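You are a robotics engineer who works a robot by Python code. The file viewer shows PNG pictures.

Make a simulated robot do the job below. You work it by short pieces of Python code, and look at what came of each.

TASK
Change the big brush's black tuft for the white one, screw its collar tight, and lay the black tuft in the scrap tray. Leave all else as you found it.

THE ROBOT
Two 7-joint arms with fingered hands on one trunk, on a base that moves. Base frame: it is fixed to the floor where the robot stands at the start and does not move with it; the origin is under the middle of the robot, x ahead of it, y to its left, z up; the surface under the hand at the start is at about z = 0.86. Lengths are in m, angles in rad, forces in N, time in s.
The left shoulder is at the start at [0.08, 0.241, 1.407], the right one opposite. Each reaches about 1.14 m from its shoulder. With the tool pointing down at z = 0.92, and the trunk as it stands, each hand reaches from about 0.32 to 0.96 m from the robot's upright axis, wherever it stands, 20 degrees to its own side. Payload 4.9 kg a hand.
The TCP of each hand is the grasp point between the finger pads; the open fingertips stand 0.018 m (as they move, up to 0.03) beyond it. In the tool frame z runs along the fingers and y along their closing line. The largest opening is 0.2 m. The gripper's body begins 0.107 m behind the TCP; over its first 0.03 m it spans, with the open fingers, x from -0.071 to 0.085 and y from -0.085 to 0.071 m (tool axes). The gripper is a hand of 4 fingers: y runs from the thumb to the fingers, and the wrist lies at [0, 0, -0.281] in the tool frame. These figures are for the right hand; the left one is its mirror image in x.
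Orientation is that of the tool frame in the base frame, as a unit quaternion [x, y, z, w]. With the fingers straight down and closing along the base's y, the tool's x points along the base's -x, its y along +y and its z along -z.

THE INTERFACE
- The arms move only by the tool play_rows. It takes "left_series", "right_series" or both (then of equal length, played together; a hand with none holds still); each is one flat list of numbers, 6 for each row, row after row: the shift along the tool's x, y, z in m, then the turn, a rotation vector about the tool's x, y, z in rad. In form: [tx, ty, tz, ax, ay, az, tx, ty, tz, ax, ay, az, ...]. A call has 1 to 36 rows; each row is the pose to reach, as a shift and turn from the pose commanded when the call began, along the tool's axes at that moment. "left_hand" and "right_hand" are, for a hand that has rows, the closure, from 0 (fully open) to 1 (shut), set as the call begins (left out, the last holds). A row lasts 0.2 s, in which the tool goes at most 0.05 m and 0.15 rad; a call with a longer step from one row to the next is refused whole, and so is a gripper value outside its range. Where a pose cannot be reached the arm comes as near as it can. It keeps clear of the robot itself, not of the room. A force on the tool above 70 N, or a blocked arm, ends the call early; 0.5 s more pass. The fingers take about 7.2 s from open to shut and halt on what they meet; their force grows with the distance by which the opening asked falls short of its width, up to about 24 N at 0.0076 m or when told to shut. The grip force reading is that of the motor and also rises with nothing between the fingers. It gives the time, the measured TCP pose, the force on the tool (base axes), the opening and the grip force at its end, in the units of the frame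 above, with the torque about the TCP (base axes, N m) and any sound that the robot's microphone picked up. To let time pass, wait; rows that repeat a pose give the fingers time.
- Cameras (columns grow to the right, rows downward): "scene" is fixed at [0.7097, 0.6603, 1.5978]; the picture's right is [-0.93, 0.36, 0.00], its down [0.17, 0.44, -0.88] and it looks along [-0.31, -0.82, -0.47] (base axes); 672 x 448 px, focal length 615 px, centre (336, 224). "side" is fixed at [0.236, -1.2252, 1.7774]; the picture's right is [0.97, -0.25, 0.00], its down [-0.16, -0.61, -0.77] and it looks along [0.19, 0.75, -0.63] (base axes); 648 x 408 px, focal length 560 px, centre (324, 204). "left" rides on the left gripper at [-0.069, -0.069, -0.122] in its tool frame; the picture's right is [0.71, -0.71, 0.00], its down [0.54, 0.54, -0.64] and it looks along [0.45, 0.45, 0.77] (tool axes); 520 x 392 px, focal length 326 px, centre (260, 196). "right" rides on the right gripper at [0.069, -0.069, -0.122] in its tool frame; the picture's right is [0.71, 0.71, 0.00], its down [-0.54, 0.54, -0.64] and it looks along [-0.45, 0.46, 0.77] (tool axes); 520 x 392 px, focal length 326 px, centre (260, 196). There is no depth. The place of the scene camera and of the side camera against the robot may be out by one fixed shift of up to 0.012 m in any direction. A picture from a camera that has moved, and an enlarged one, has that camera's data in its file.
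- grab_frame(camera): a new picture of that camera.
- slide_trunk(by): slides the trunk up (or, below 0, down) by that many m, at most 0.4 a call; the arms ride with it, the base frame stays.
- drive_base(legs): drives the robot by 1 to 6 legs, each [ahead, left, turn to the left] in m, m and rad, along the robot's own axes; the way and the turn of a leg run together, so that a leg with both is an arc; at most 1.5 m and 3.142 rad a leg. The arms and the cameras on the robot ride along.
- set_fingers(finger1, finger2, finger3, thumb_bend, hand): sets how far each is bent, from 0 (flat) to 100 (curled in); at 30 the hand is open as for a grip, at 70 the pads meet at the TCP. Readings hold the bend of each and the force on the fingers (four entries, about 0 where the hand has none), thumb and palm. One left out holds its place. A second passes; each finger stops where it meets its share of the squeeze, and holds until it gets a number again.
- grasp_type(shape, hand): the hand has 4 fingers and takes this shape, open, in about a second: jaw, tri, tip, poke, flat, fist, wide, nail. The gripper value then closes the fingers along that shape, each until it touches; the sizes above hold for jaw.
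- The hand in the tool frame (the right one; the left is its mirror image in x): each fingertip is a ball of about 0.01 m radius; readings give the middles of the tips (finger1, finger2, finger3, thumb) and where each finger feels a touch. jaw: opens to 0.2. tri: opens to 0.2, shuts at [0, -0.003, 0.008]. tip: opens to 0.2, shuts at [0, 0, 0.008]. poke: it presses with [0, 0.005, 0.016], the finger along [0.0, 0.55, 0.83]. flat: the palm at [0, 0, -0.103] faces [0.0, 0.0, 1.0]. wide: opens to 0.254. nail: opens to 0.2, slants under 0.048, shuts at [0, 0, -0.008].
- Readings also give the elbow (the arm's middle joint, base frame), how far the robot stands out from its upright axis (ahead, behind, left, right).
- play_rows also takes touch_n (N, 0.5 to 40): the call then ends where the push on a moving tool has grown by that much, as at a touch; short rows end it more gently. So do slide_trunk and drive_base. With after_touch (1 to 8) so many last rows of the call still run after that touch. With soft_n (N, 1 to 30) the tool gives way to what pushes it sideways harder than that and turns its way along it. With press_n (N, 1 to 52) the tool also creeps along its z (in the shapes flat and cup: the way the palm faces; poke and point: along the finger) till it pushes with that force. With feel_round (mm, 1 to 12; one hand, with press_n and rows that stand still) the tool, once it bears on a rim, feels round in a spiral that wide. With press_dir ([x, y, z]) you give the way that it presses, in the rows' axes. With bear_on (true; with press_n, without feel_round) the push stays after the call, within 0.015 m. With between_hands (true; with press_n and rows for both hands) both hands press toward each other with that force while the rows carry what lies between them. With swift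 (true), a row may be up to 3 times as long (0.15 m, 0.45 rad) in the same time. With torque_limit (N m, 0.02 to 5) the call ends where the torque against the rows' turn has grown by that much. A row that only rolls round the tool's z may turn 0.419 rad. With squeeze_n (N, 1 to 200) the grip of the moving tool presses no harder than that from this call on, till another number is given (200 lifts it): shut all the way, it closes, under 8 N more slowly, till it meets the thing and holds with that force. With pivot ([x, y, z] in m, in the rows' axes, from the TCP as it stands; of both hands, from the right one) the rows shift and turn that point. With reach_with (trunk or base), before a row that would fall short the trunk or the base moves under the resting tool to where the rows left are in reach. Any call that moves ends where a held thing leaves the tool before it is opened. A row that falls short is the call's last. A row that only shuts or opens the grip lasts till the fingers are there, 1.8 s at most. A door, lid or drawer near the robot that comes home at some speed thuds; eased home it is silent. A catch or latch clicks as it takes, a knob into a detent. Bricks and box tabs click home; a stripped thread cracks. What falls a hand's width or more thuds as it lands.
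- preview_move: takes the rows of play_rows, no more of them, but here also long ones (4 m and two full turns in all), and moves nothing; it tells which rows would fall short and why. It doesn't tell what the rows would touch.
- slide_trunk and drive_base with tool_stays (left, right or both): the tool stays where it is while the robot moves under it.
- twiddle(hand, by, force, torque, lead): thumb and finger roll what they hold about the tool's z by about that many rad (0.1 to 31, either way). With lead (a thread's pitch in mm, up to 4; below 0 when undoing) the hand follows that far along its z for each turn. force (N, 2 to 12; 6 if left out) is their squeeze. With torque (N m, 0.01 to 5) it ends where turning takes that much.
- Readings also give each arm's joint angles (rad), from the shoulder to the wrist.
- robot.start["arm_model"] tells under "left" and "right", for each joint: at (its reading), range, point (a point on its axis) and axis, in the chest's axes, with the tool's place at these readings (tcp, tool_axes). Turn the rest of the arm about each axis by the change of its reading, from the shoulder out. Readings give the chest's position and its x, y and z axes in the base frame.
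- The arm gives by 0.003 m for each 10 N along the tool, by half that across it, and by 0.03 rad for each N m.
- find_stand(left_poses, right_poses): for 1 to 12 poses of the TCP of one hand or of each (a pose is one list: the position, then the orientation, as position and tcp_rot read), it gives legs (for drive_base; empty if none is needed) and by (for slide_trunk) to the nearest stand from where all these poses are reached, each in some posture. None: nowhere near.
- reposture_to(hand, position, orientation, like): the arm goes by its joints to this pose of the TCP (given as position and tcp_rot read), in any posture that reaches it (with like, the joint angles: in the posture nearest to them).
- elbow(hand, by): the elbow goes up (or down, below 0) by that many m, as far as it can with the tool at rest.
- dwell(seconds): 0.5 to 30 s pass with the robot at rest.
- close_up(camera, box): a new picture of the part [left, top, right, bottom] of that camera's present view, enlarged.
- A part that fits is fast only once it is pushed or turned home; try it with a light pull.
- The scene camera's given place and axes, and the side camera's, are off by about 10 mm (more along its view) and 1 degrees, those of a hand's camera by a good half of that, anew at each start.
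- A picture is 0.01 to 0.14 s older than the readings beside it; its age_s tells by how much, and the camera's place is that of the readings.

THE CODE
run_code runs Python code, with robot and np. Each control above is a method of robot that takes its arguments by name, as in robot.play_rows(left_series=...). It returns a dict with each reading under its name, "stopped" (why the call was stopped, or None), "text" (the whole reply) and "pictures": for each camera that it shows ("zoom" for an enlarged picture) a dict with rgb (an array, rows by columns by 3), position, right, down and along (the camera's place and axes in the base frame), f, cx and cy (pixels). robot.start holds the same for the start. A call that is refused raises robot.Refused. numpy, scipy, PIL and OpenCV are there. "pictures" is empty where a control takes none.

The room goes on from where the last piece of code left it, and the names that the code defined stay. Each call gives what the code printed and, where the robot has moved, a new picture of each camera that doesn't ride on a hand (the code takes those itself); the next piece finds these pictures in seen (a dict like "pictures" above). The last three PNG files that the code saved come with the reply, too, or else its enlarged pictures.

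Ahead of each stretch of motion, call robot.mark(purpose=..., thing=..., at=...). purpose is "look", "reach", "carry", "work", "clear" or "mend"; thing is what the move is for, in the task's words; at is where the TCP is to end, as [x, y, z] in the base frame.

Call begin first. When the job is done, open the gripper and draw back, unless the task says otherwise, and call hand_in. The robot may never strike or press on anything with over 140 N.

Request:
begin()

```text
The code runs in /workdir/runs/start0.
clock: 0.0
left_position: [0.4399, 0.3402, 1.2141]
left_tcp_rot: [0.0, 1.0, 0.001, -0.002]
left_wrist_force: [0.6, 0.2, 1.1]
left_ft_torque: [0.02, -0.03, 0.02]
left_grip_width: 0.1997
left_finger_force: 0.0
left_shape: jaw
left_bend: [30.0, 30.0, 30.0, 30.0]
left_finger forces: [0.1, 0.0, 0.0, 0.0, 0.0, 0.0]
left_fingertips: [[-0.1102, -0.0001, 0.0074], [-0.0003, 0.1095, 0.008], [0.1101, -0.0004, 0.0083], [-0.0003, -0.1103, 0.0085]]
left_joint angles: [-0.85, 1.648, 1.344, 2.426, -1.791, -1.662, -0.024]
left_elbow: [0.4062, -0.0672, 1.4493]
right_position: [0.561, -0.5766, 1.2837]
right_tcp_rot: [0.0, 1.0, 0.0, 0.0]
right_wrist_force: [-1.0, -0.8, 0.3]
right_ft_torque: [0.0, 0.03, 0.0]
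right_grip_width: 0.1998
right_finger_force: 0.1
right_shape: jaw
right_bend: [30.0, 30.0, 30.0, 30.0]
right_finger forces: [0.0, 0.0, 0.0, 0.0, 0.0, 0.0]
right_fingertips: [[0.1092, -0.001, 0.0079], [-0.0004, 0.1092, 0.0084], [-0.1086, 0.0006, 0.0076], [-0.0002, -0.1089, 0.0079]]
right_joint angles: [1.395, 1.492, -1.133, 1.796, 1.587, -2.012, -1.183]
right_elbow: [0.197, -0.674, 1.3913]
trunk travel left (down, up): [-0.425, 0.415]
robot x, y, heading: [-0.0003, -0.0008, 0.0]
stands out: [0.681, 0.3, 0.461, 0.756]
chest position: [0.005, -0.005, 1.4078]
chest axes: [[1.0, 0.0, -0.0037], [0.0, 1.0, 0.0027], [0.0037, -0.0027, 1.0]]
at 0 s; pictures: scene, side
```

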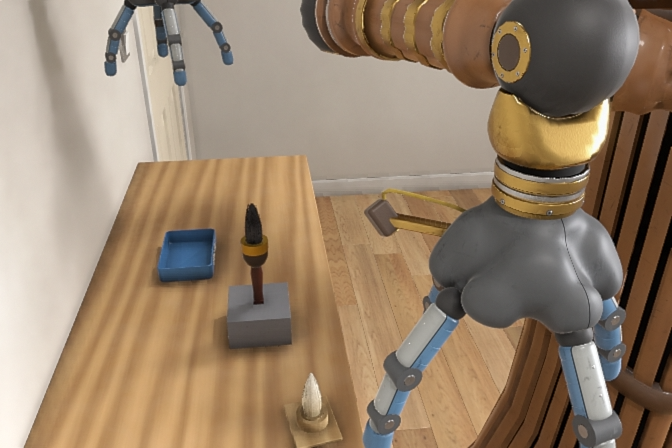

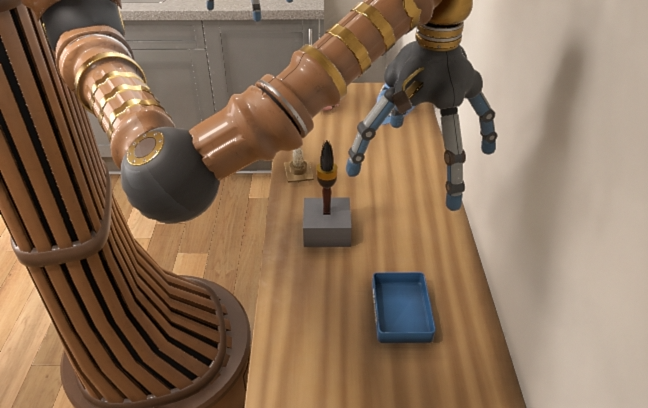

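```python
from PIL import Image
import json
def save(p,name,scale=1):
    im=Image.fromarray(np.asarray(p['rgb']).astype('uint8'))
    if scale!=1: im=im.resize((int(im.width*scale),int(im.height*scale)),Image.LANCZOS)
    im.save(name)
print(robot.start.keys())
print(robot.start['arm_model'])
a=robot.close_up(camera='scene',box=[200,190,320,310]);save(a['pictures']['zoom'],'a.png')
print({k:v for k,v in a['pictures']['zoom'].items() if k!='rgb'},a['pictures']['zoom']['rgb'].shape)
b=robot.close_up(camera='side',box=[275,130,375,230]);save(b['pictures']['zoom'],'b.png')
c=robot.close_up(camera='scene',box=[265,358,355,448]);save(c['pictures']['zoom'],'c.png')
```

```text
dict_keys(['stopped', 'text', 'clock', 'left_position', 'left_tcp_rot', 'left_wrist_force', 'left_ft_torque', 'left_grip_width', 'left_finger_force', 'left_shape', 'left_bend', 'left_finger forces', 'left_fingertips', 'left_joint angles', 'left_elbow', 'right_position', 'right_tcp_rot', 'right_wrist_force', 'right_ft_torque', 'right_grip_width', 'right_finger_force', 'right_shape', 'right_bend', 'right_finger forces', 'right_fingertips', 'right_joint angles', 'right_elbow', 'trunk travel left (down, up)', 'robot x, y, heading', 'stands out', 'chest position', 'chest axes', 'pictures', 'arm_model'])
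{'left': {'at': [-0.85015, 1.64777, 1.34355, 2.42671, -1.79106, -1.6619, -0.02426], 'range': [[-1.8675, 1.8675], [-1.15192, 2.16421], [-2.56563, 2.56563], [0.03491, 2.56563], [-2.86234, 2.86234], [-2.00713, 2.00713], [-3.00197, 3.00197]], 'point': [[0.0744, 0.245, 0.1101], [0.0748, 0.2447, -0.0002], [0.1631, 0.1443, 0.0107], [0.3987, -0.063, 0.0455], [0.4358, 0.0688, 0.0662], [0.4288, 0.3483, 0.0904], [0.4293, 0.348, 0.0204]], 'axis': [[-0.0037, 0.0027, 1.0], [-0.7514, -0.6599, -0.001], [-0.6577, 0.7489, -0.0813], [-0.2223, -0.0898, 0.9708], [0.0248, -0.9959, -0.0865], [0.9997, 0.0243, 0.0062], [-0.0063, 0.0043, 1.0]], 'slides': [False, False, False, False, False, False, False], 'tcp': [0.4306, 0.3471, -0.1903], 'tool_axes': [[-1.0, 0.0, -0.0063], [0.0, 1.0, -0.0043], [0.0063, -0.0043, -1.0]]}, 'right': {'at': [1.39469, 1.49208, -1.13342, 1.79612, 1.5872, -2.01254, -1.18386], 'range': [[-1.8675, 1.8675], [-1.15192, 2.16421], [-2.56563, 2.56563], [0.03491, 2.56563], [-2.86234, 2.86234], [-2.00713, 2.00713], [-3.00197, 3.00197]], 'point': [[0.0744, -0.2369, 0.1114], [0.0748, -0.2372, 0.0011], [0.0983, -0.3689, -0.009], [0.1901, -0.6709, -0.015], [0.3157, -0.664, 0.0429], [0.5499, -0.5677, 0.1639], [0.5504, -0.568, 0.0939]], 'axis': [[0.0037, -0.0027, -1.0], [-0.9845, -0.1751, -0.0031], [0.1749, -0.9817, -0.0753], [-0.4079, -0.1419, 0.9019], [0.8344, 0.3431, 0.4313], [0.3773, -0.9261, 0.0068], [0.0065, -0.0047, -1.0]], 'slides': [False, False, False, False, False, False, False], 'tcp': [0.5517, -0.569, -0.1168], 'tool_axes': [[-1.0, 0.0001, -0.0065], [0.0001, 1.0, -0.0047], [0.0065, -0.0047, -1.0]]}}
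{'position': array([0.7097, 0.6603, 1.5978]), 'right': array([-0.9339,  0.3575,  0.    ]), 'down': array([ 0.1696,  0.4431, -0.8803]), 'along': array([-0.3147, -0.8221, -0.4744]), 'f': 2297.6, 'cx': 619.7, 'cy': 126.9, 'age_s': 0.042} (448, 672, 3)
at 0 s; pictures: a.png, b.png, c.png
```

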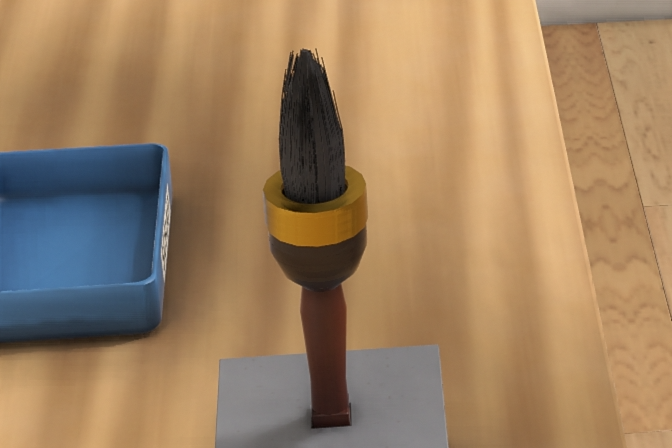

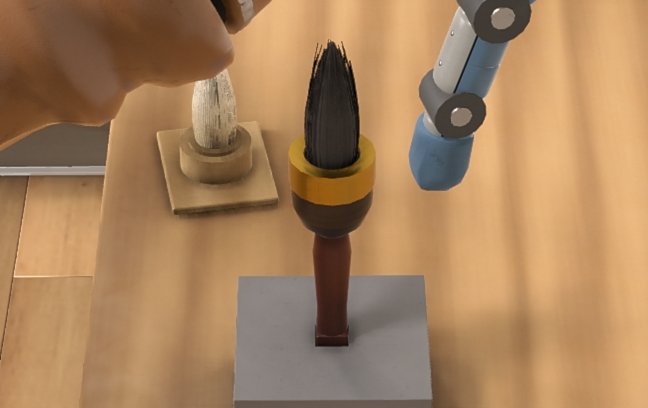

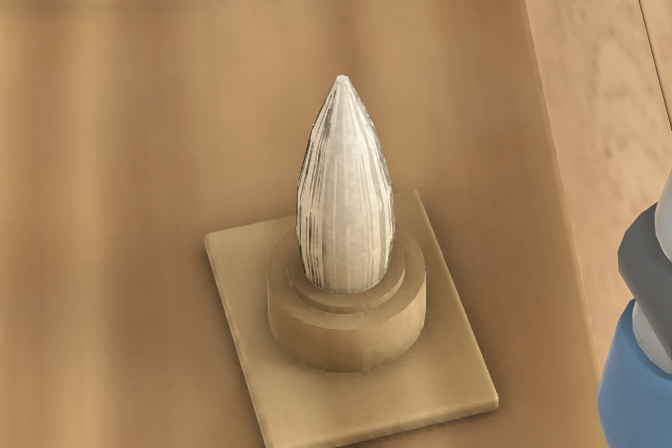

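```python
l=robot.grab_frame(camera='left');save(l['pictures']['left'],'a.png',2)
r=robot.grab_frame(camera='right');save(r['pictures']['right'],'b.png',2)
L0=l['pictures']['left'];R0=r['pictures']['right']
for p in (L0,R0): print({k:v for k,v in p.items() if k!='rgb'})
c=robot.close_up(camera='side',box=[350,250,460,360]);save(c['pictures']['zoom'],'c.png')
for k,p in robot.start['pictures'].items(): print(k,{k:v for k,v in p.items() if k!='rgb'})
```

```text
{'position': array([0.5085, 0.2704, 1.3371]), 'right': array([-7.072e-01, -7.070e-01, -5.000e-04]), 'down': array([-0.5406,  0.5403,  0.6448]), 'along': array([-0.4557,  0.4563, -0.7644]), 'f': 325.7, 'cx': 260.0, 'cy': 196.0, 'age_s': 0.04}
{'position': array([ 0.4918, -0.6448,  1.4047]), 'right': array([-0.7074,  0.7068,  0.0009]), 'down': array([0.5425, 0.5423, 0.6415]), 'along': array([ 0.4529,  0.4543, -0.7671]), 'f': 325.7, 'cx': 260.0, 'cy': 196.0, 'age_s': 0.035}
scene {'position': array([0.7097, 0.6603, 1.5978]), 'right': array([-0.9339,  0.3575,  0.    ]), 'down': array([ 0.1696,  0.4431, -0.8803]), 'along': array([-0.3147, -0.8221, -0.4744]), 'f': 615.4, 'cx': 336.0, 'cy': 224.0, 'age_s': 0.042}
right {'position': array([ 0.4918, -0.6448,  1.4047]), 'right': array([-0.7074,  0.7068,  0.0009]), 'down': array([0.5425, 0.5423, 0.6415]), 'along': array([ 0.4529,  0.4543, -0.7671]), 'f': 325.7, 'cx': 260.0, 'cy': 196.0, 'age_s': 0.035}
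left {'position': array([0.5085, 0.2704, 1.3371]), 'right': array([-7.072e-01, -7.070e-01, -5.000e-04]), 'down': array([-0.5406,  0.5403,  0.6448]), 'along': array([-0.4557,  0.4563, -0.7644]), 'f': 325.7, 'cx': 260.0, 'cy': 196.0, 'age_s': 0.04}
side {'position': array([ 0.236 , -1.2252,  1.7774]), 'right': array([ 0.9684, -0.2493,  0.    ]), 'down': array([-0.1582, -0.6146, -0.7728]), 'along': array([ 0.1927,  0.7484, -0.6347]), 'f': 560.5, 'cx': 324.0, 'cy': 204.0, 'age_s': 0.046}
at 0 s; pictures: a.png, b.png, c.png
```

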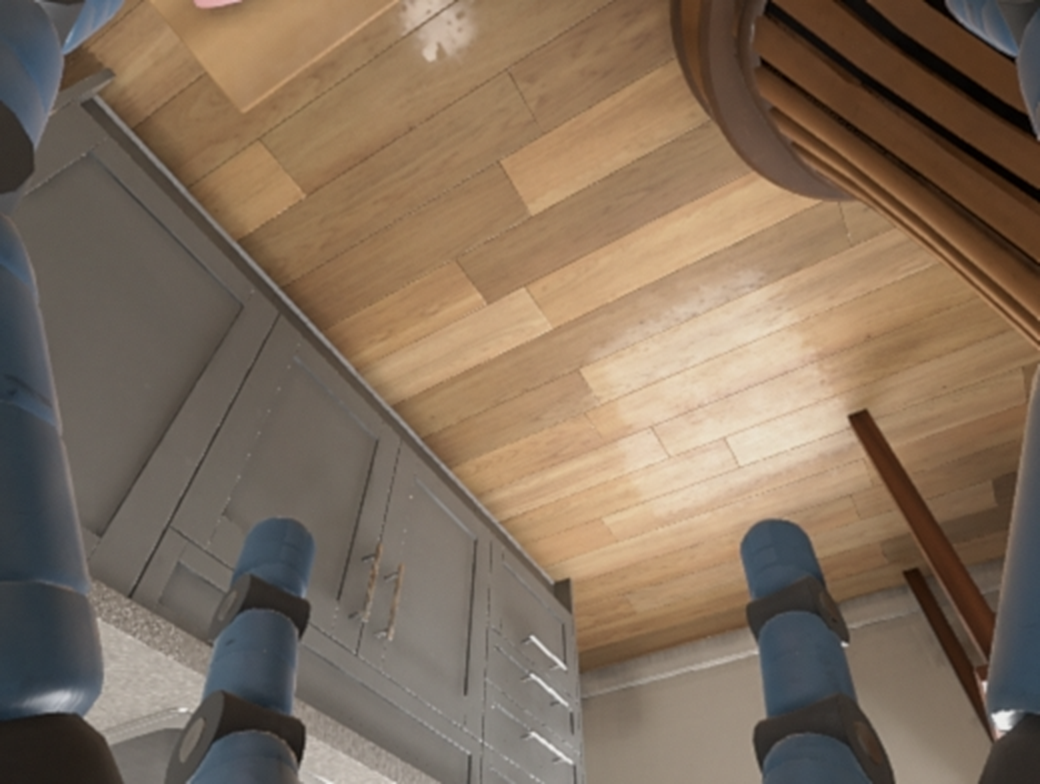

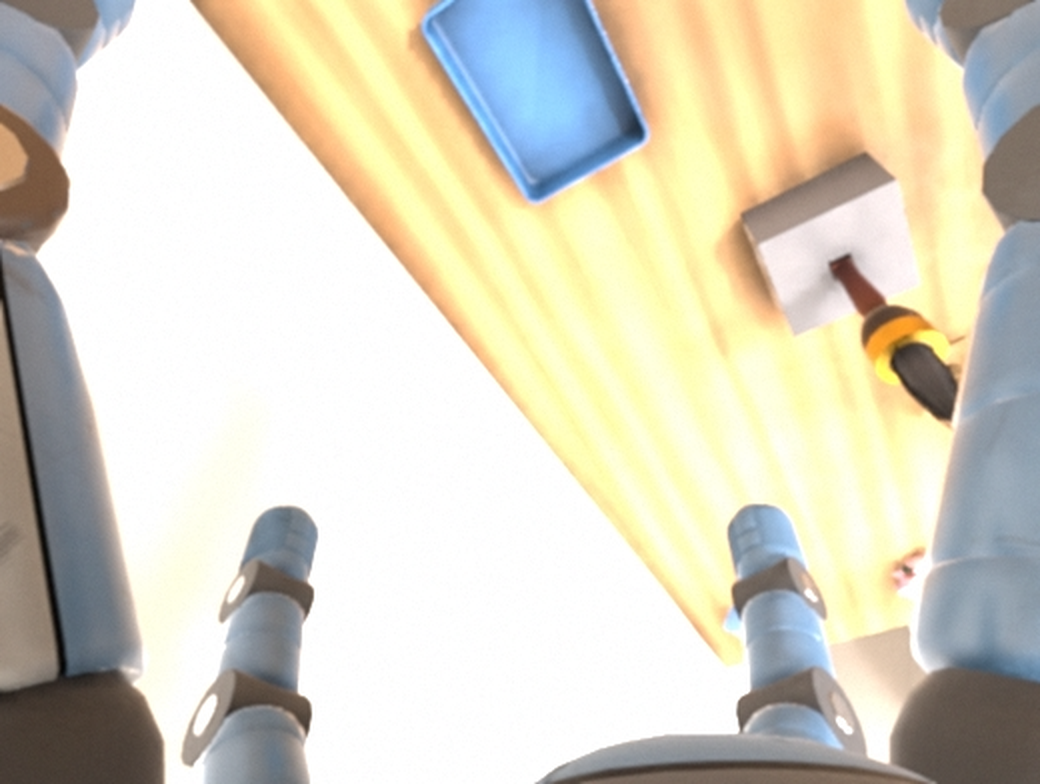

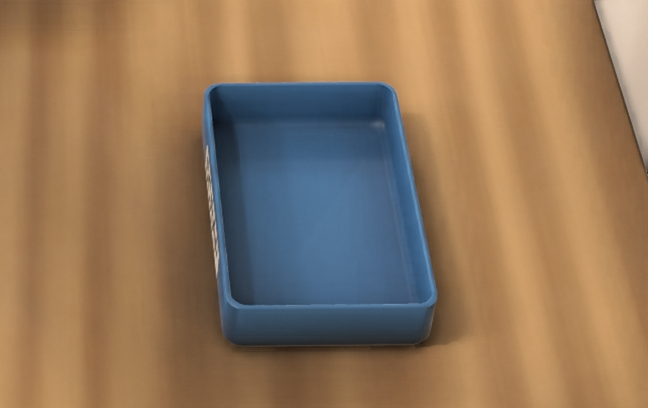

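```python
def ray(p,u,v):
    d=np.array(p['along'])+np.array(p['right'])*(u-p['cx'])/p['f']+np.array(p['down'])*(v-p['cy'])/p['f']
    return np.array(p['position'],float),d/np.linalg.norm(d)
def proj(p,X):
    d=np.array(X,float)-np.array(p['position']);z=d@np.array(p['along'])
    return np.array([p['cx']+p['f']*(d@np.array(p['right']))/z,p['cy']+p['f']*(d@np.array(p['down']))/z]).T
def tri(*rs):
    A=np.zeros((3,3));b=np.zeros(3)
    for o,d in rs:
        M=np.eye(3)-np.outer(d,d);A+=M;b+=M@o
    X=np.linalg.solve(A,b)
    return X,[float(np.linalg.norm(np.cross(X-o,d))) for o,d in rs]
def onz(p,u,v,z):
    o,d=ray(p,u,v);return o+d*(z-o[2])/d[2]
np.set_printoptions(precision=4,suppress=True)
Zs=robot.close_up(camera='scene',box=[200,198,312,273])['pictures']['zoom'];save(Zs,'a.png',2)
Zd=robot.close_up(camera='side',box=[273,133,381,201])['pictures']['zoom'];save(Zd,'b.png',2)
Zr=robot.close_up(camera='right',box=[390,115,520,213])['pictures']['zoom'];save(Zr,'c.png',2)
for p in (Zs,Zd,Zr): print(p['f'],p['cx'],p['cy'],p['rgb'].shape)
```

```text
3676.2 813.9 155.3 (448, 672, 3)
3362.9 306.0 426.0 (408, 648, 3)
1302.8 -520.0 324.0 (392, 520, 3)
at 0 s; pictures: a.png, b.png, c.png
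```

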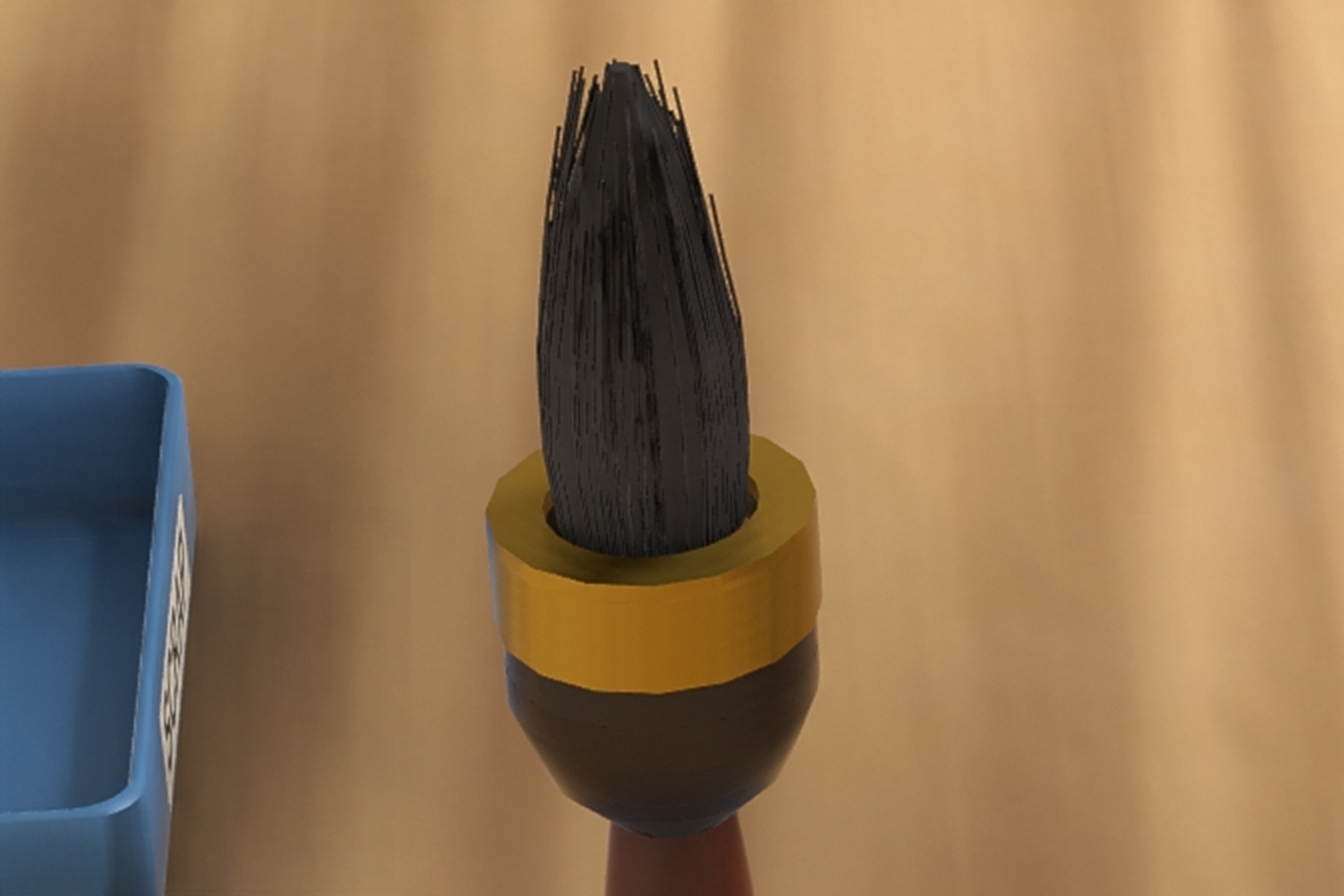

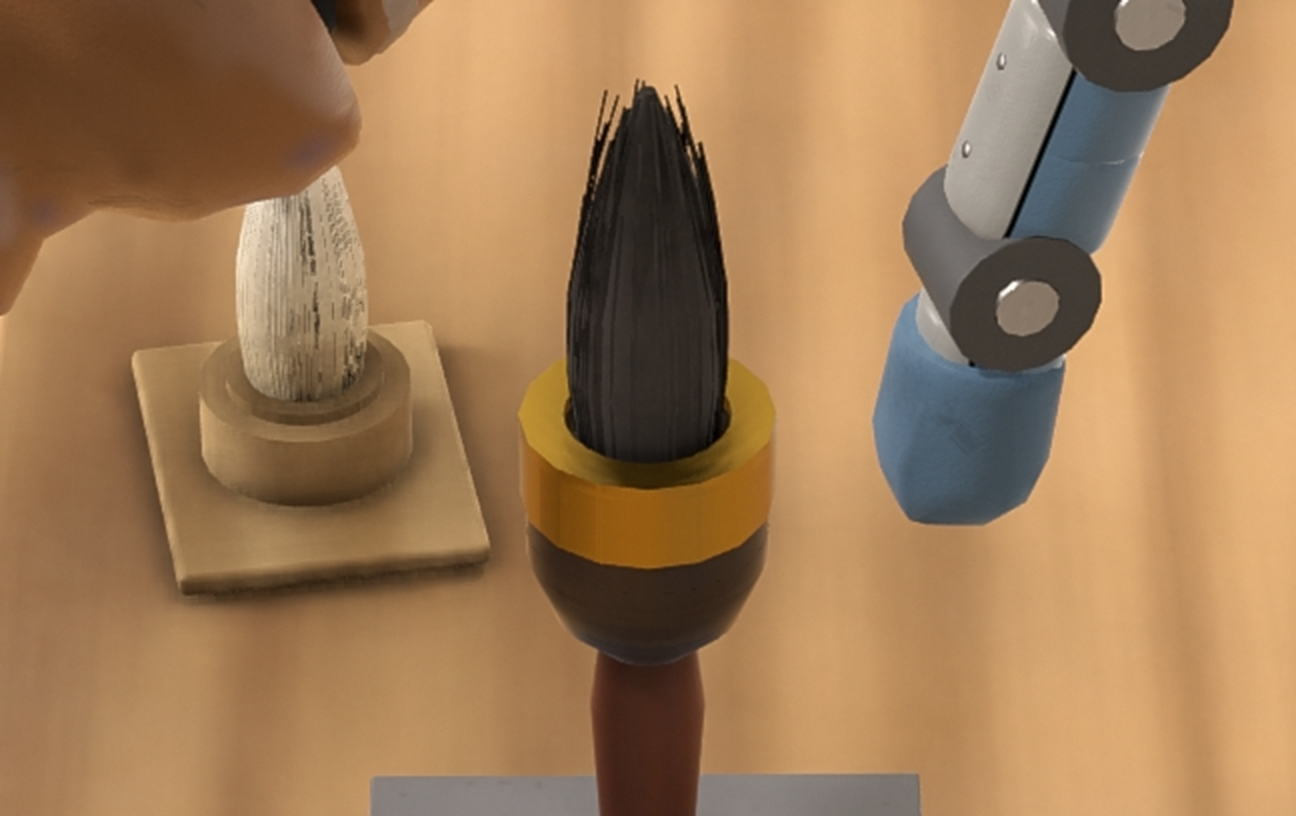

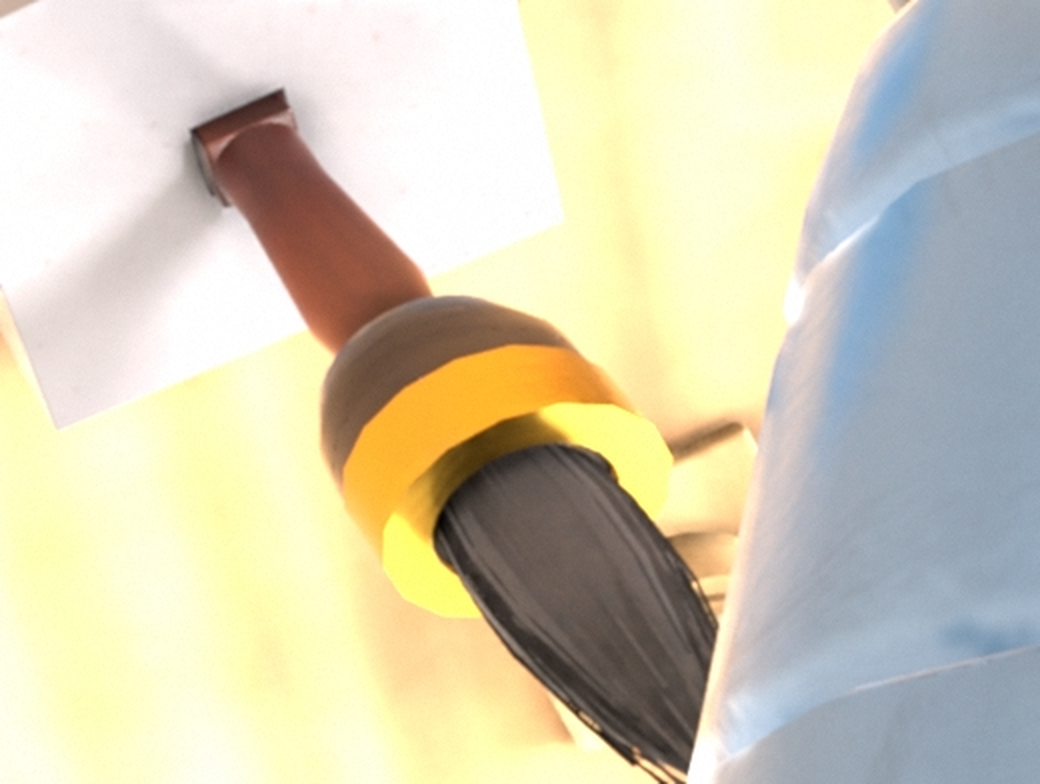

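```python
S=robot.start['pictures']['scene'];D=robot.start['pictures']['side']
print('collar top',tri(ray(Zs,651/2,503/2),ray(Zd,647/2,417/2),ray(Zr,528/2,510/2)))
print('  s,r',tri(ray(Zs,651/2,503/2),ray(Zr,528/2,510/2)))
print('  s,d',tri(ray(Zs,651/2,503/2),ray(Zd,647/2,417/2)))
print('tip',tri(ray(Zs,622/2,65/2),ray(Zd,645/2,88/2)))
A=robot.close_up(camera='scene',box=[140,215,340,355])['pictures']['zoom'];save(A,'a.png',2)
B=robot.close_up(camera='side',box=[260,130,460,256])['pictures']['zoom'];save(B,'b.png',2)
C=robot.close_up(camera='side',box=[290,60,440,150])['pictures']['zoom'];save(C,'c.png',2)
```

```text
collar top (array([ 0.4962, -0.2697,  1.0587]), [0.01151004713641122, 0.009457955582001732, 0.007106923283376966])
  s,r (array([ 0.4987, -0.2759,  1.0556]), [0.007743188886971655, 0.00774318888697138])
  s,d (array([ 0.4999, -0.2629,  1.061 ]), [0.00925067071404323, 0.009250670714043376])
tip (array([ 0.4993, -0.2633,  1.1324]), [0.009361000350693057, 0.009361000350693241])
at 0 s; pictures: a.png, b.png, c.png
```

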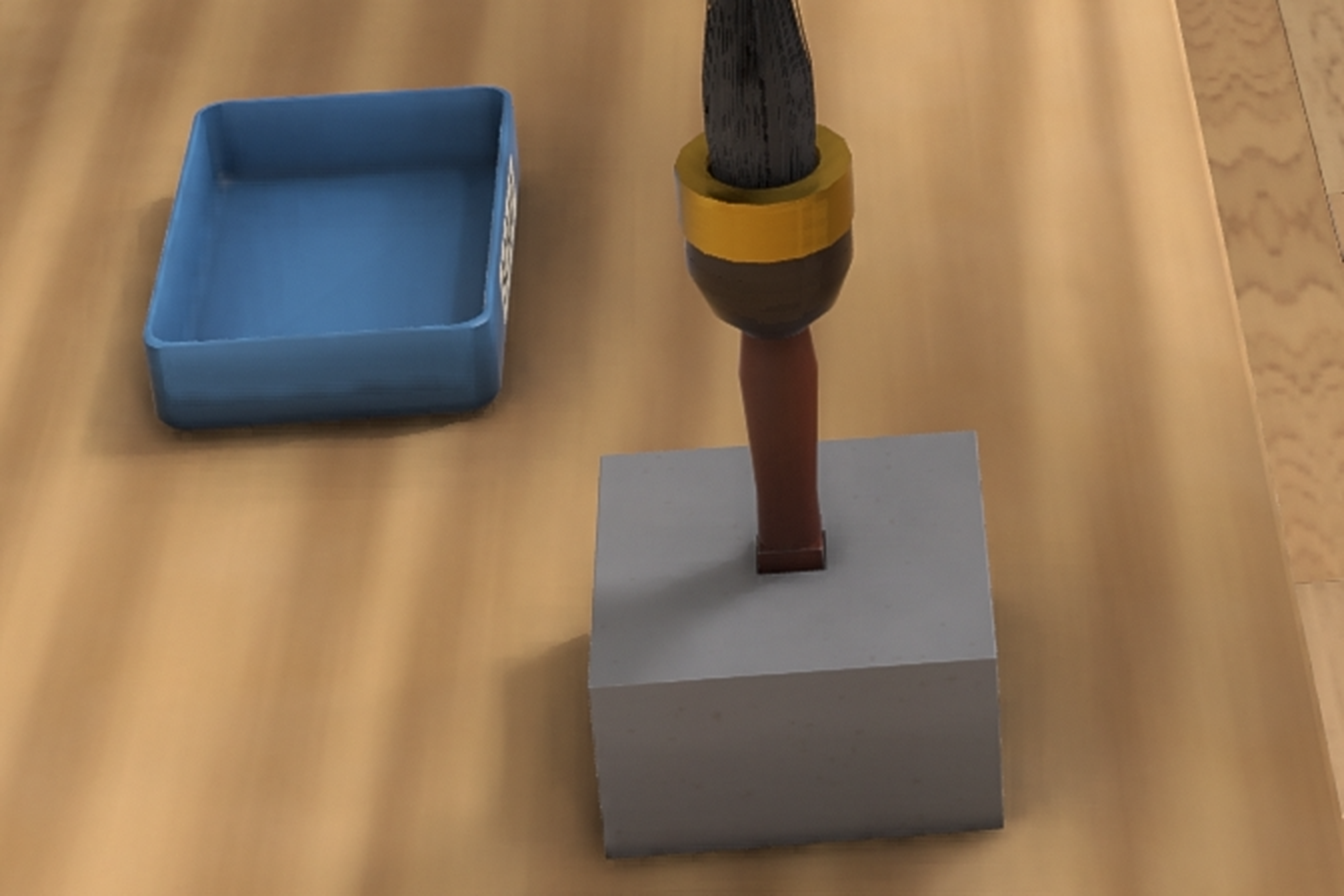

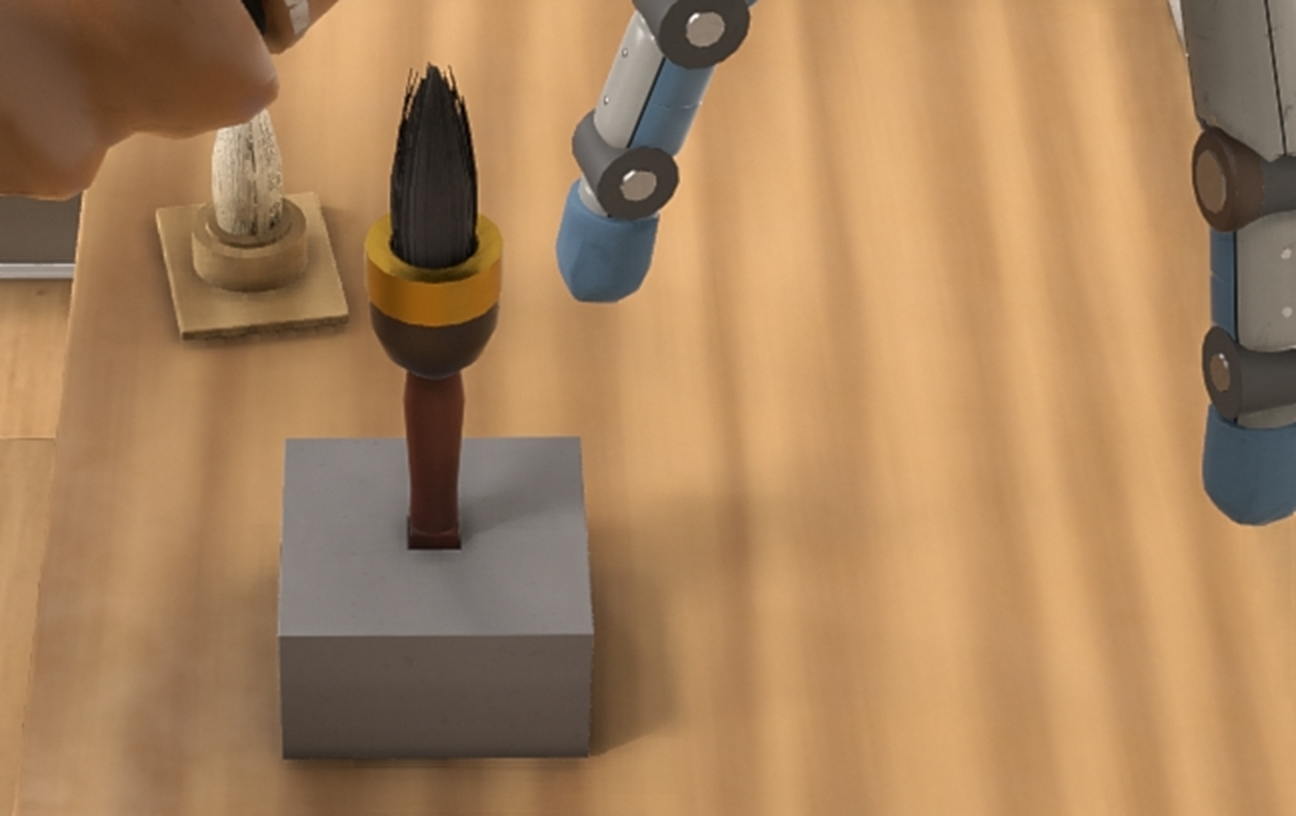

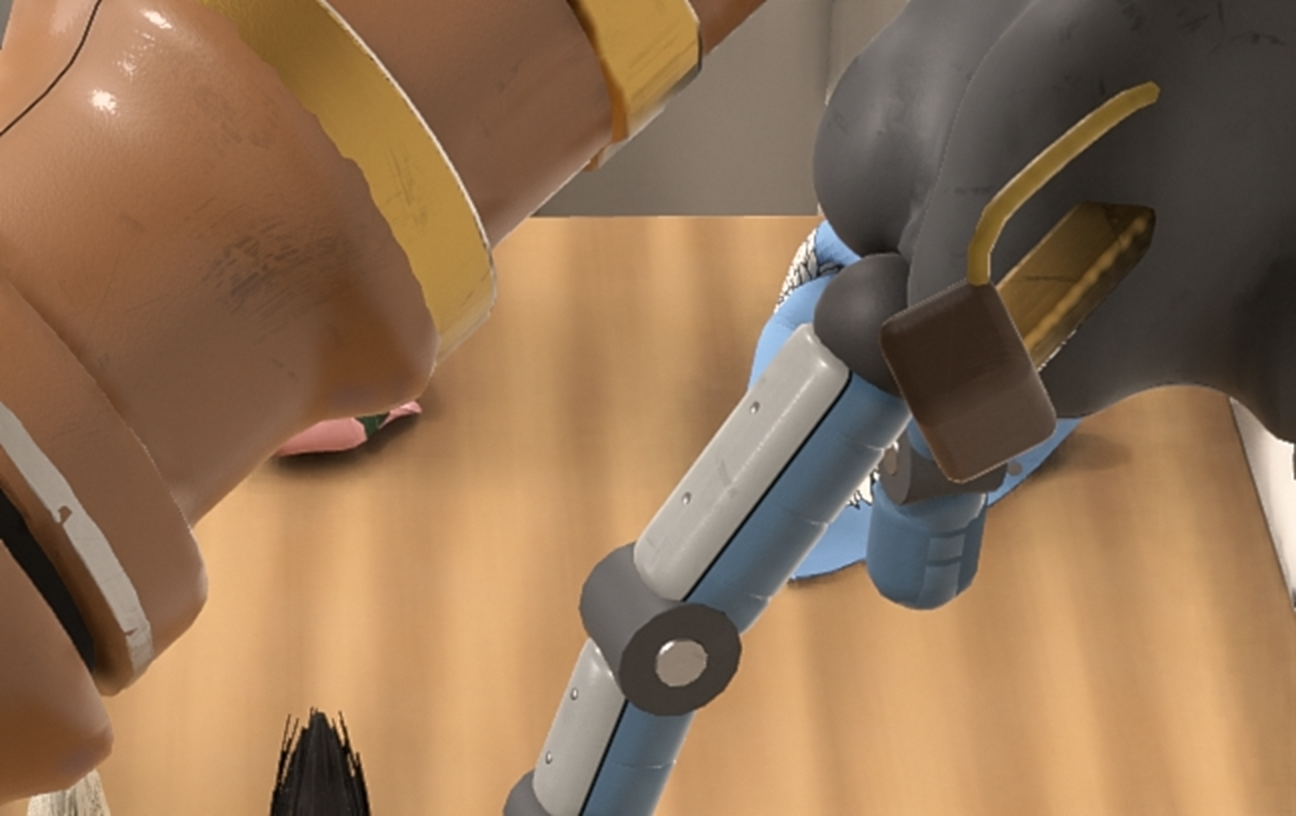

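```python
from scipy.spatial.transform import Rotation as Rot
from PIL import ImageDraw
def tips(r,h):
    R=Rot.from_quat(r[h+'_tcp_rot']);return np.array(r[h+'_position'])+R.apply(np.array(r[h+'_fingertips']))
def savem(p,name,pts,scale=2,rad=None):
    im=Image.fromarray(np.asarray(p['rgb']).astype('uint8'));im=im.resize((int(im.width*scale),int(im.height*scale)),Image.LANCZOS)
    d=ImageDraw.Draw(im)
    for i,X in enumerate(pts):
        u,v=proj(p,X)*scale
        r=2 if rad is None else rad*p['f']*scale/((X-p['position'])@p['along'])
        d.ellipse([u-r,v-r,u+r,v+r],outline='red')
        if rad: d.text((u,v),str(i),fill='red'); print(name,i,round(u),round(v),round(r))
    im.save(name)
st=robot.start
TR=tips(st,'right');TL=tips(st,'left')
F1=robot.close_up(camera='scene',box=[90,0,250,106])['pictures']['zoom'];savem(F1,'a.png',TR,rad=0.01)
F2=robot.close_up(camera='side',box=[325,100,515,220])['pictures']['zoom'];savem(F2,'b.png',TR,rad=0.01)
F3=robot.close_up(camera='side',box=[190,0,320,82])['pictures']['zoom'];savem(F3,'c.png',TL,rad=0.01)
```

```text
a.png 0 1233 606 41
a.png 1 852 776 46
a.png 2 297 694 44
a.png 3 711 543 40
b.png 0 210 506 45
b.png 1 502 188 40
b.png 2 1103 363 43
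b.png 3 871 729 49
c.png 0 1033 35 35
c.png 1 594 -60 34
c.png 2 259 106 36
c.png 3 717 218 37
at 0 s; pictures: a.png, b.png, c.png
```

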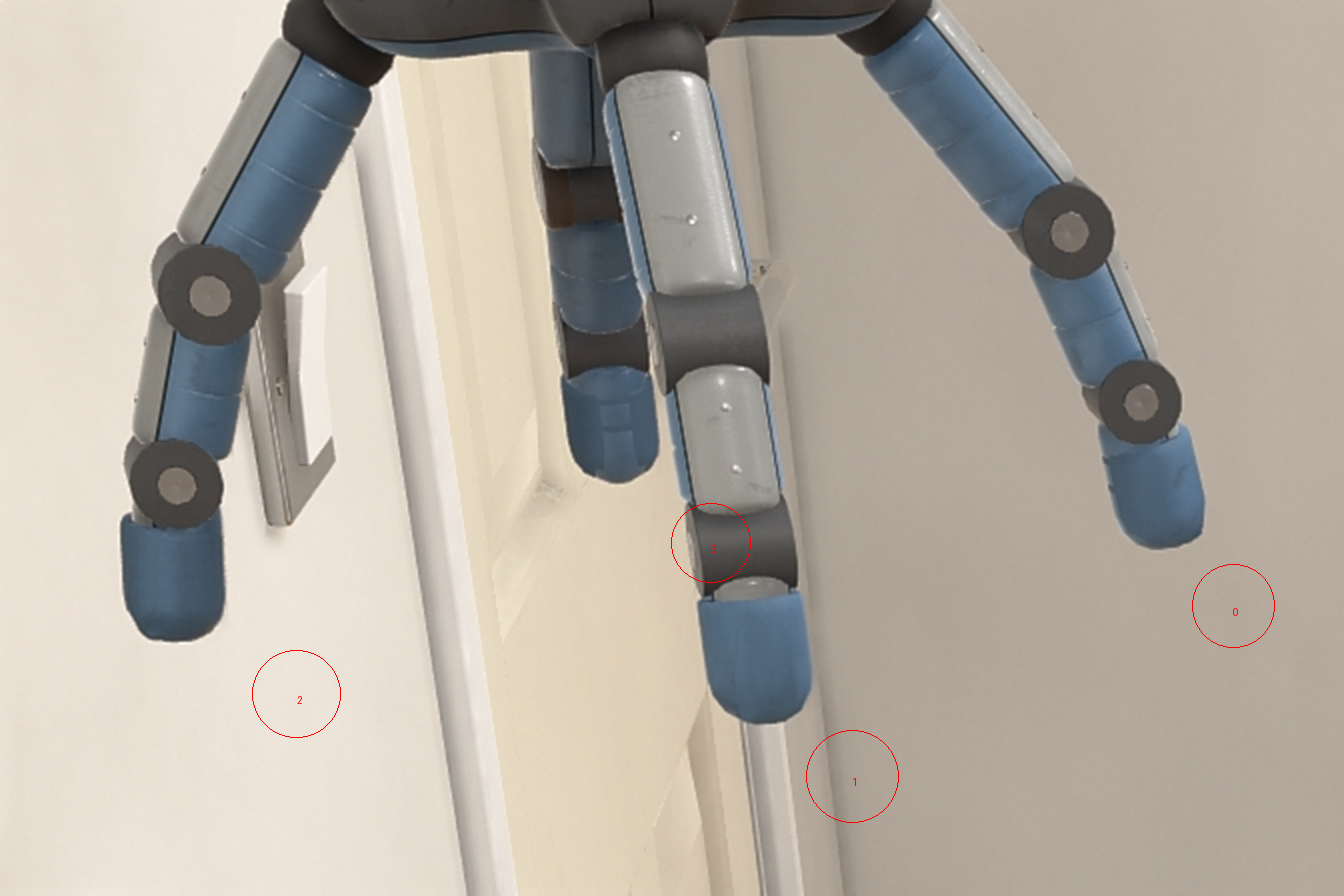

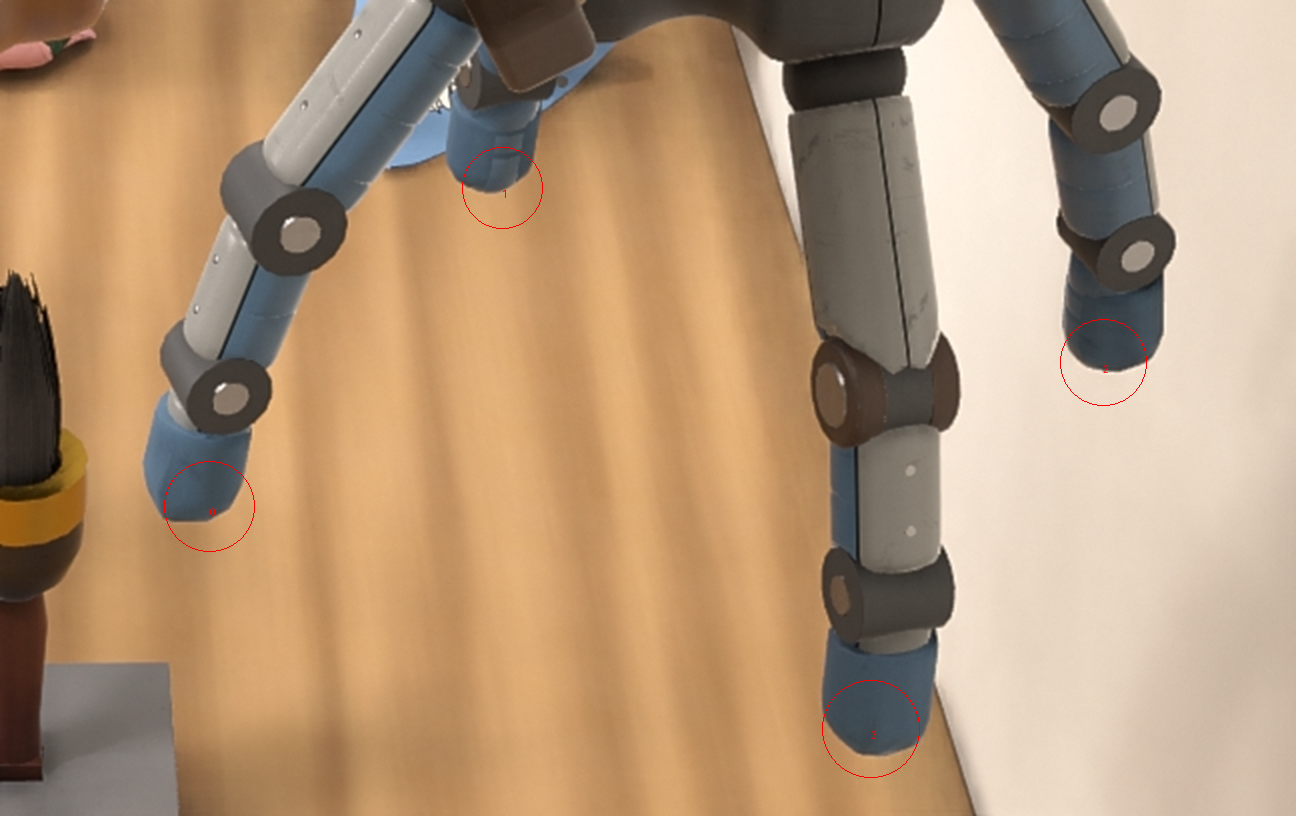

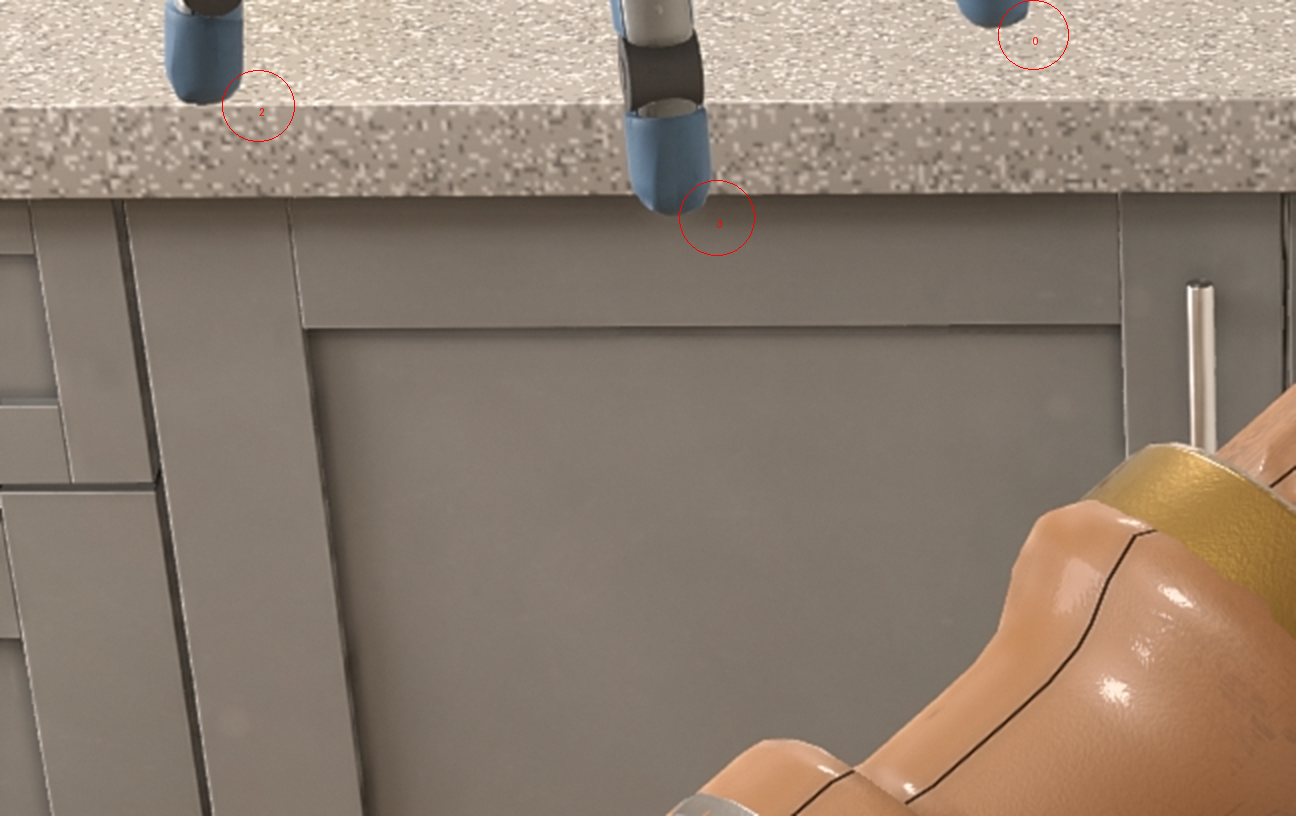

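```python
from scipy.optimize import least_squares
W=robot.close_up(camera='scene',box=[265,358,355,448])['pictures']['zoom']
def meta(p): return {k:(np.array(v) if k in('position','right','down','along') else v) for k,v in p.items() if k!='rgb'}
def corr(p,e):
    # e: shift (3) and rotvec (3) in the camera's own axes
    M=np.array([p['right'],p['down'],p['along']]).T
    M2=M@Rot.from_rotvec(e[3:6]).as_matrix()
    q=dict(p);q['position']=np.array(p['position'])+M@e[:3];q['right'],q['down'],q['along']=M2.T
    return q
def vtips(r,h,out=0.002):
    R=Rot.from_quat(r[h+'_tcp_rot']);t=np.array(r[h+'_fingertips'],float).copy()
    n=np.linalg.norm(t[:,:2],axis=1);t[:,:2]*=((n+out)/n)[:,None]
    return np.array(r[h+'_position'])+R.apply(t)
VR=vtips(st,'right');VL=vtips(st,'left')
OBS=[] # cam, pic, u, v, what, sigma(m)
def ob(cam,p,u,v,w,sg,sc=2): OBS.append((cam,meta(p),u/sc,v/sc,w,sg))
for i,uv in enumerate([(1159,506),(760,676),(174,597),(613,442)]): ob('scene',F1,*uv,VR[i],.0012)
for i,uv in enumerate([(195,475),(491,151),(1112,327),(877,705)]): ob('side',F2,*uv,VR[i],.0012)
for i,uv in [(2,(203,67)),(3,(669,177)),(0,(993,-8))]: ob('side',F3,*uv,VL[i],.0015)
for w,uv in [('b+-t',(602,457)),('b--t',(976,431)),('b++t',(589,688)),('b-+t',(997,657)),('b++b',(606,858)),('b-+b',(1003,827))]: ob('scene',A,*uv,w,.0005)
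for w,uv in [('b-+t',(286,438)),('b++t',(581,437)),('b--t',(278,636)),('b+-t',(594,634)),('b--b',(283,758)),('b+-b',(589,756))]: ob('side',B,*uv,w,.0005)
for w,uv in [('b+-t',(757,245)),('b--t',(895,179)),('b+-b',(741,214)),('b--b',(866,153))]: ob('right',R0,*uv,w,.0015)
for w,uv in [('b++t',(57,428)),('b-+t',(564,219))]: ob('right',Zr,*uv,w,.0006)
ob('scene',Zs,651,503,'col',.0006);ob('side',Zd,647,417,'col',.0006);ob('right',Zr,528,510,'col',.0006)
ob('scene',Zs,622,65,'tip',.001);ob('side',Zd,645,88,'tip',.001)
for w,uv in [('w+-',(205,235)),('w--',(416,189)),('w-+',(498,400))]: ob('scene',W,*uv,w,.001,1)
for w,uv in [('w-+',(132,351)),('w++',(428,320)),('w+-',(490,549)),('w--',(179,581))]: ob('side',Zd,*uv,w,.001)
CAMS=['scene','side','right','left']
names=['bx','by','byaw','bw','bl','bh','zt','cx','cy','cz','tz','wx','wy','wyaw','ww','wh']
x0=np.r_[np.zeros(24),[.497,-.27,-.25,.055,.055,.06,.86,.497,-.27,1.055,1.13,.48,-.02,0,.04,.005]]
def pt(w,g):
    if not isinstance(w,str): return w
    sg=lambda c:1 if c=='+' else -1
    if w=='col': return np.array([g['cx'],g['cy'],g['cz']])
    if w=='tip': return np.array([g['cx'],g['cy'],g['tz']])
    if w[0]=='b': return np.array([g['bx'],g['by'],g['zt']])+Rot.from_rotvec([0,0,g['byaw']]).apply([sg(w[1])*g['bw'],sg(w[2])*g['bl'],g['bh']*(w[3]=='t')])
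    if w[0]=='w': return np.array([g['wx'],g['wy'],g['zt']])+Rot.from_rotvec([0,0,g['wyaw']]).apply([sg(w[1])*g['ww'],sg(w[2])*g['ww'],g['wh']])
def res(x):
    g=dict(zip(names,x[24:]));r=[]
    for cam,p,u,v,w,sg in OBS:
        i=CAMS.index(cam);q=corr(p,x[6*i:6*i+6]);X=pt(w,g)
        z=(X-q['position'])@q['along']
        r+=list((proj(q,X)-[u,v])*z/q['f']/sg)
    for i,c in enumerate(CAMS):
        k=1 if i<2 else .5
        r+=list(x[6*i:6*i+6]/(k*np.array([.012,.012,.025,.015,.015,.015])))
    r.append((g['zt']-.86)/.006)
    return np.array(r)
def solve():
    global E,G,sol
    sol=least_squares(res,x0,x_scale=0.01)
    E={c:sol.x[6*i:6*i+6] for i,c in enumerate(CAMS)};G=dict(zip(names,sol.x[24:]))
    sd=np.sqrt(np.diag(np.linalg.inv(sol.jac.T@sol.jac)))[24:]
    print(E);print({k:(round(float(v),4),round(float(s),4)) for (k,v),s in zip(G.items(),sd)});print(np.round(sol.fun,1))
solve()
```

```text
{'scene': array([ 0.002 , -0.003 ,  0.0304, -0.0151,  0.008 ,  0.0031]), 'side': array([-0.0055, -0.0005,  0.0072, -0.0066,  0.0077,  0.0099]), 'right': array([-0.0025,  0.0042, -0.0053, -0.0055, -0.0036,  0.004 ]), 'left': array([-0.,  0., -0.,  0., -0., -0.])}
{'bx': (0.4966, 0.001), 'by': (-0.2588, 0.0018), 'byaw': (-0.2566, 0.0027), 'bw': (0.055, 0.0003), 'bl': (0.0545, 0.0003), 'bh': (0.0593, 0.0006), 'zt': (0.8602, 0.0022), 'cx': (0.4963, 0.0008), 'cy': (-0.2586, 0.0018), 'cz': (1.0486, 0.0014), 'tz': (1.1194, 0.0014), 'wx': (0.4855, 0.0012), 'wy': (-0.0072, 0.0027), 'wyaw': (-0.0996, 0.0086), 'ww': (0.038, 0.0004), 'wh': (0.0048, 0.0008)}
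[ 0.6 -0.4 -0.3  1.  -0.1 -0.   0.2 -0.5  0.3  1.1 -0.   0.1 -0.5 -0.4
  0.4 -0.2 -0.6 -0.2  0.8  0.1  0.3 -0.8 -0.3 -0.5  0.3  0.2 -0.6 -0.3
 -0.5  0.6  0.1 -0.2  0.3  0.2 -0.6  0.8 -0.5  0.   0.7  0.  -0.3 -0.2
  0.3 -0.  -0.1 -0.2  0.7  0.   1.2  0.2 -0.7 -0.1  0.2 -0.8  0.   0.7
 -0.3 -0.   0.4  0.1 -0.1 -0.6 -0.3 -0.4 -0.3 -0.2  0.3  0.2 -2.8  3.6
  4.2  3.1 -0.8 -6.6 -1.9  3.9  4.8  3.7  1.8 -4.2 -4.1 -3.6  0.2 -0.2
  1.2 -1.   0.5  0.2 -0.5 -0.   0.3 -0.4  0.5  0.7 -0.4  0.7 -0.4 -0.7
 -0.5  0.5 -0.   0.  -0.   0.  -0.  -0.   0. ]
at 0 s; pictures: 017_zoom.png
```

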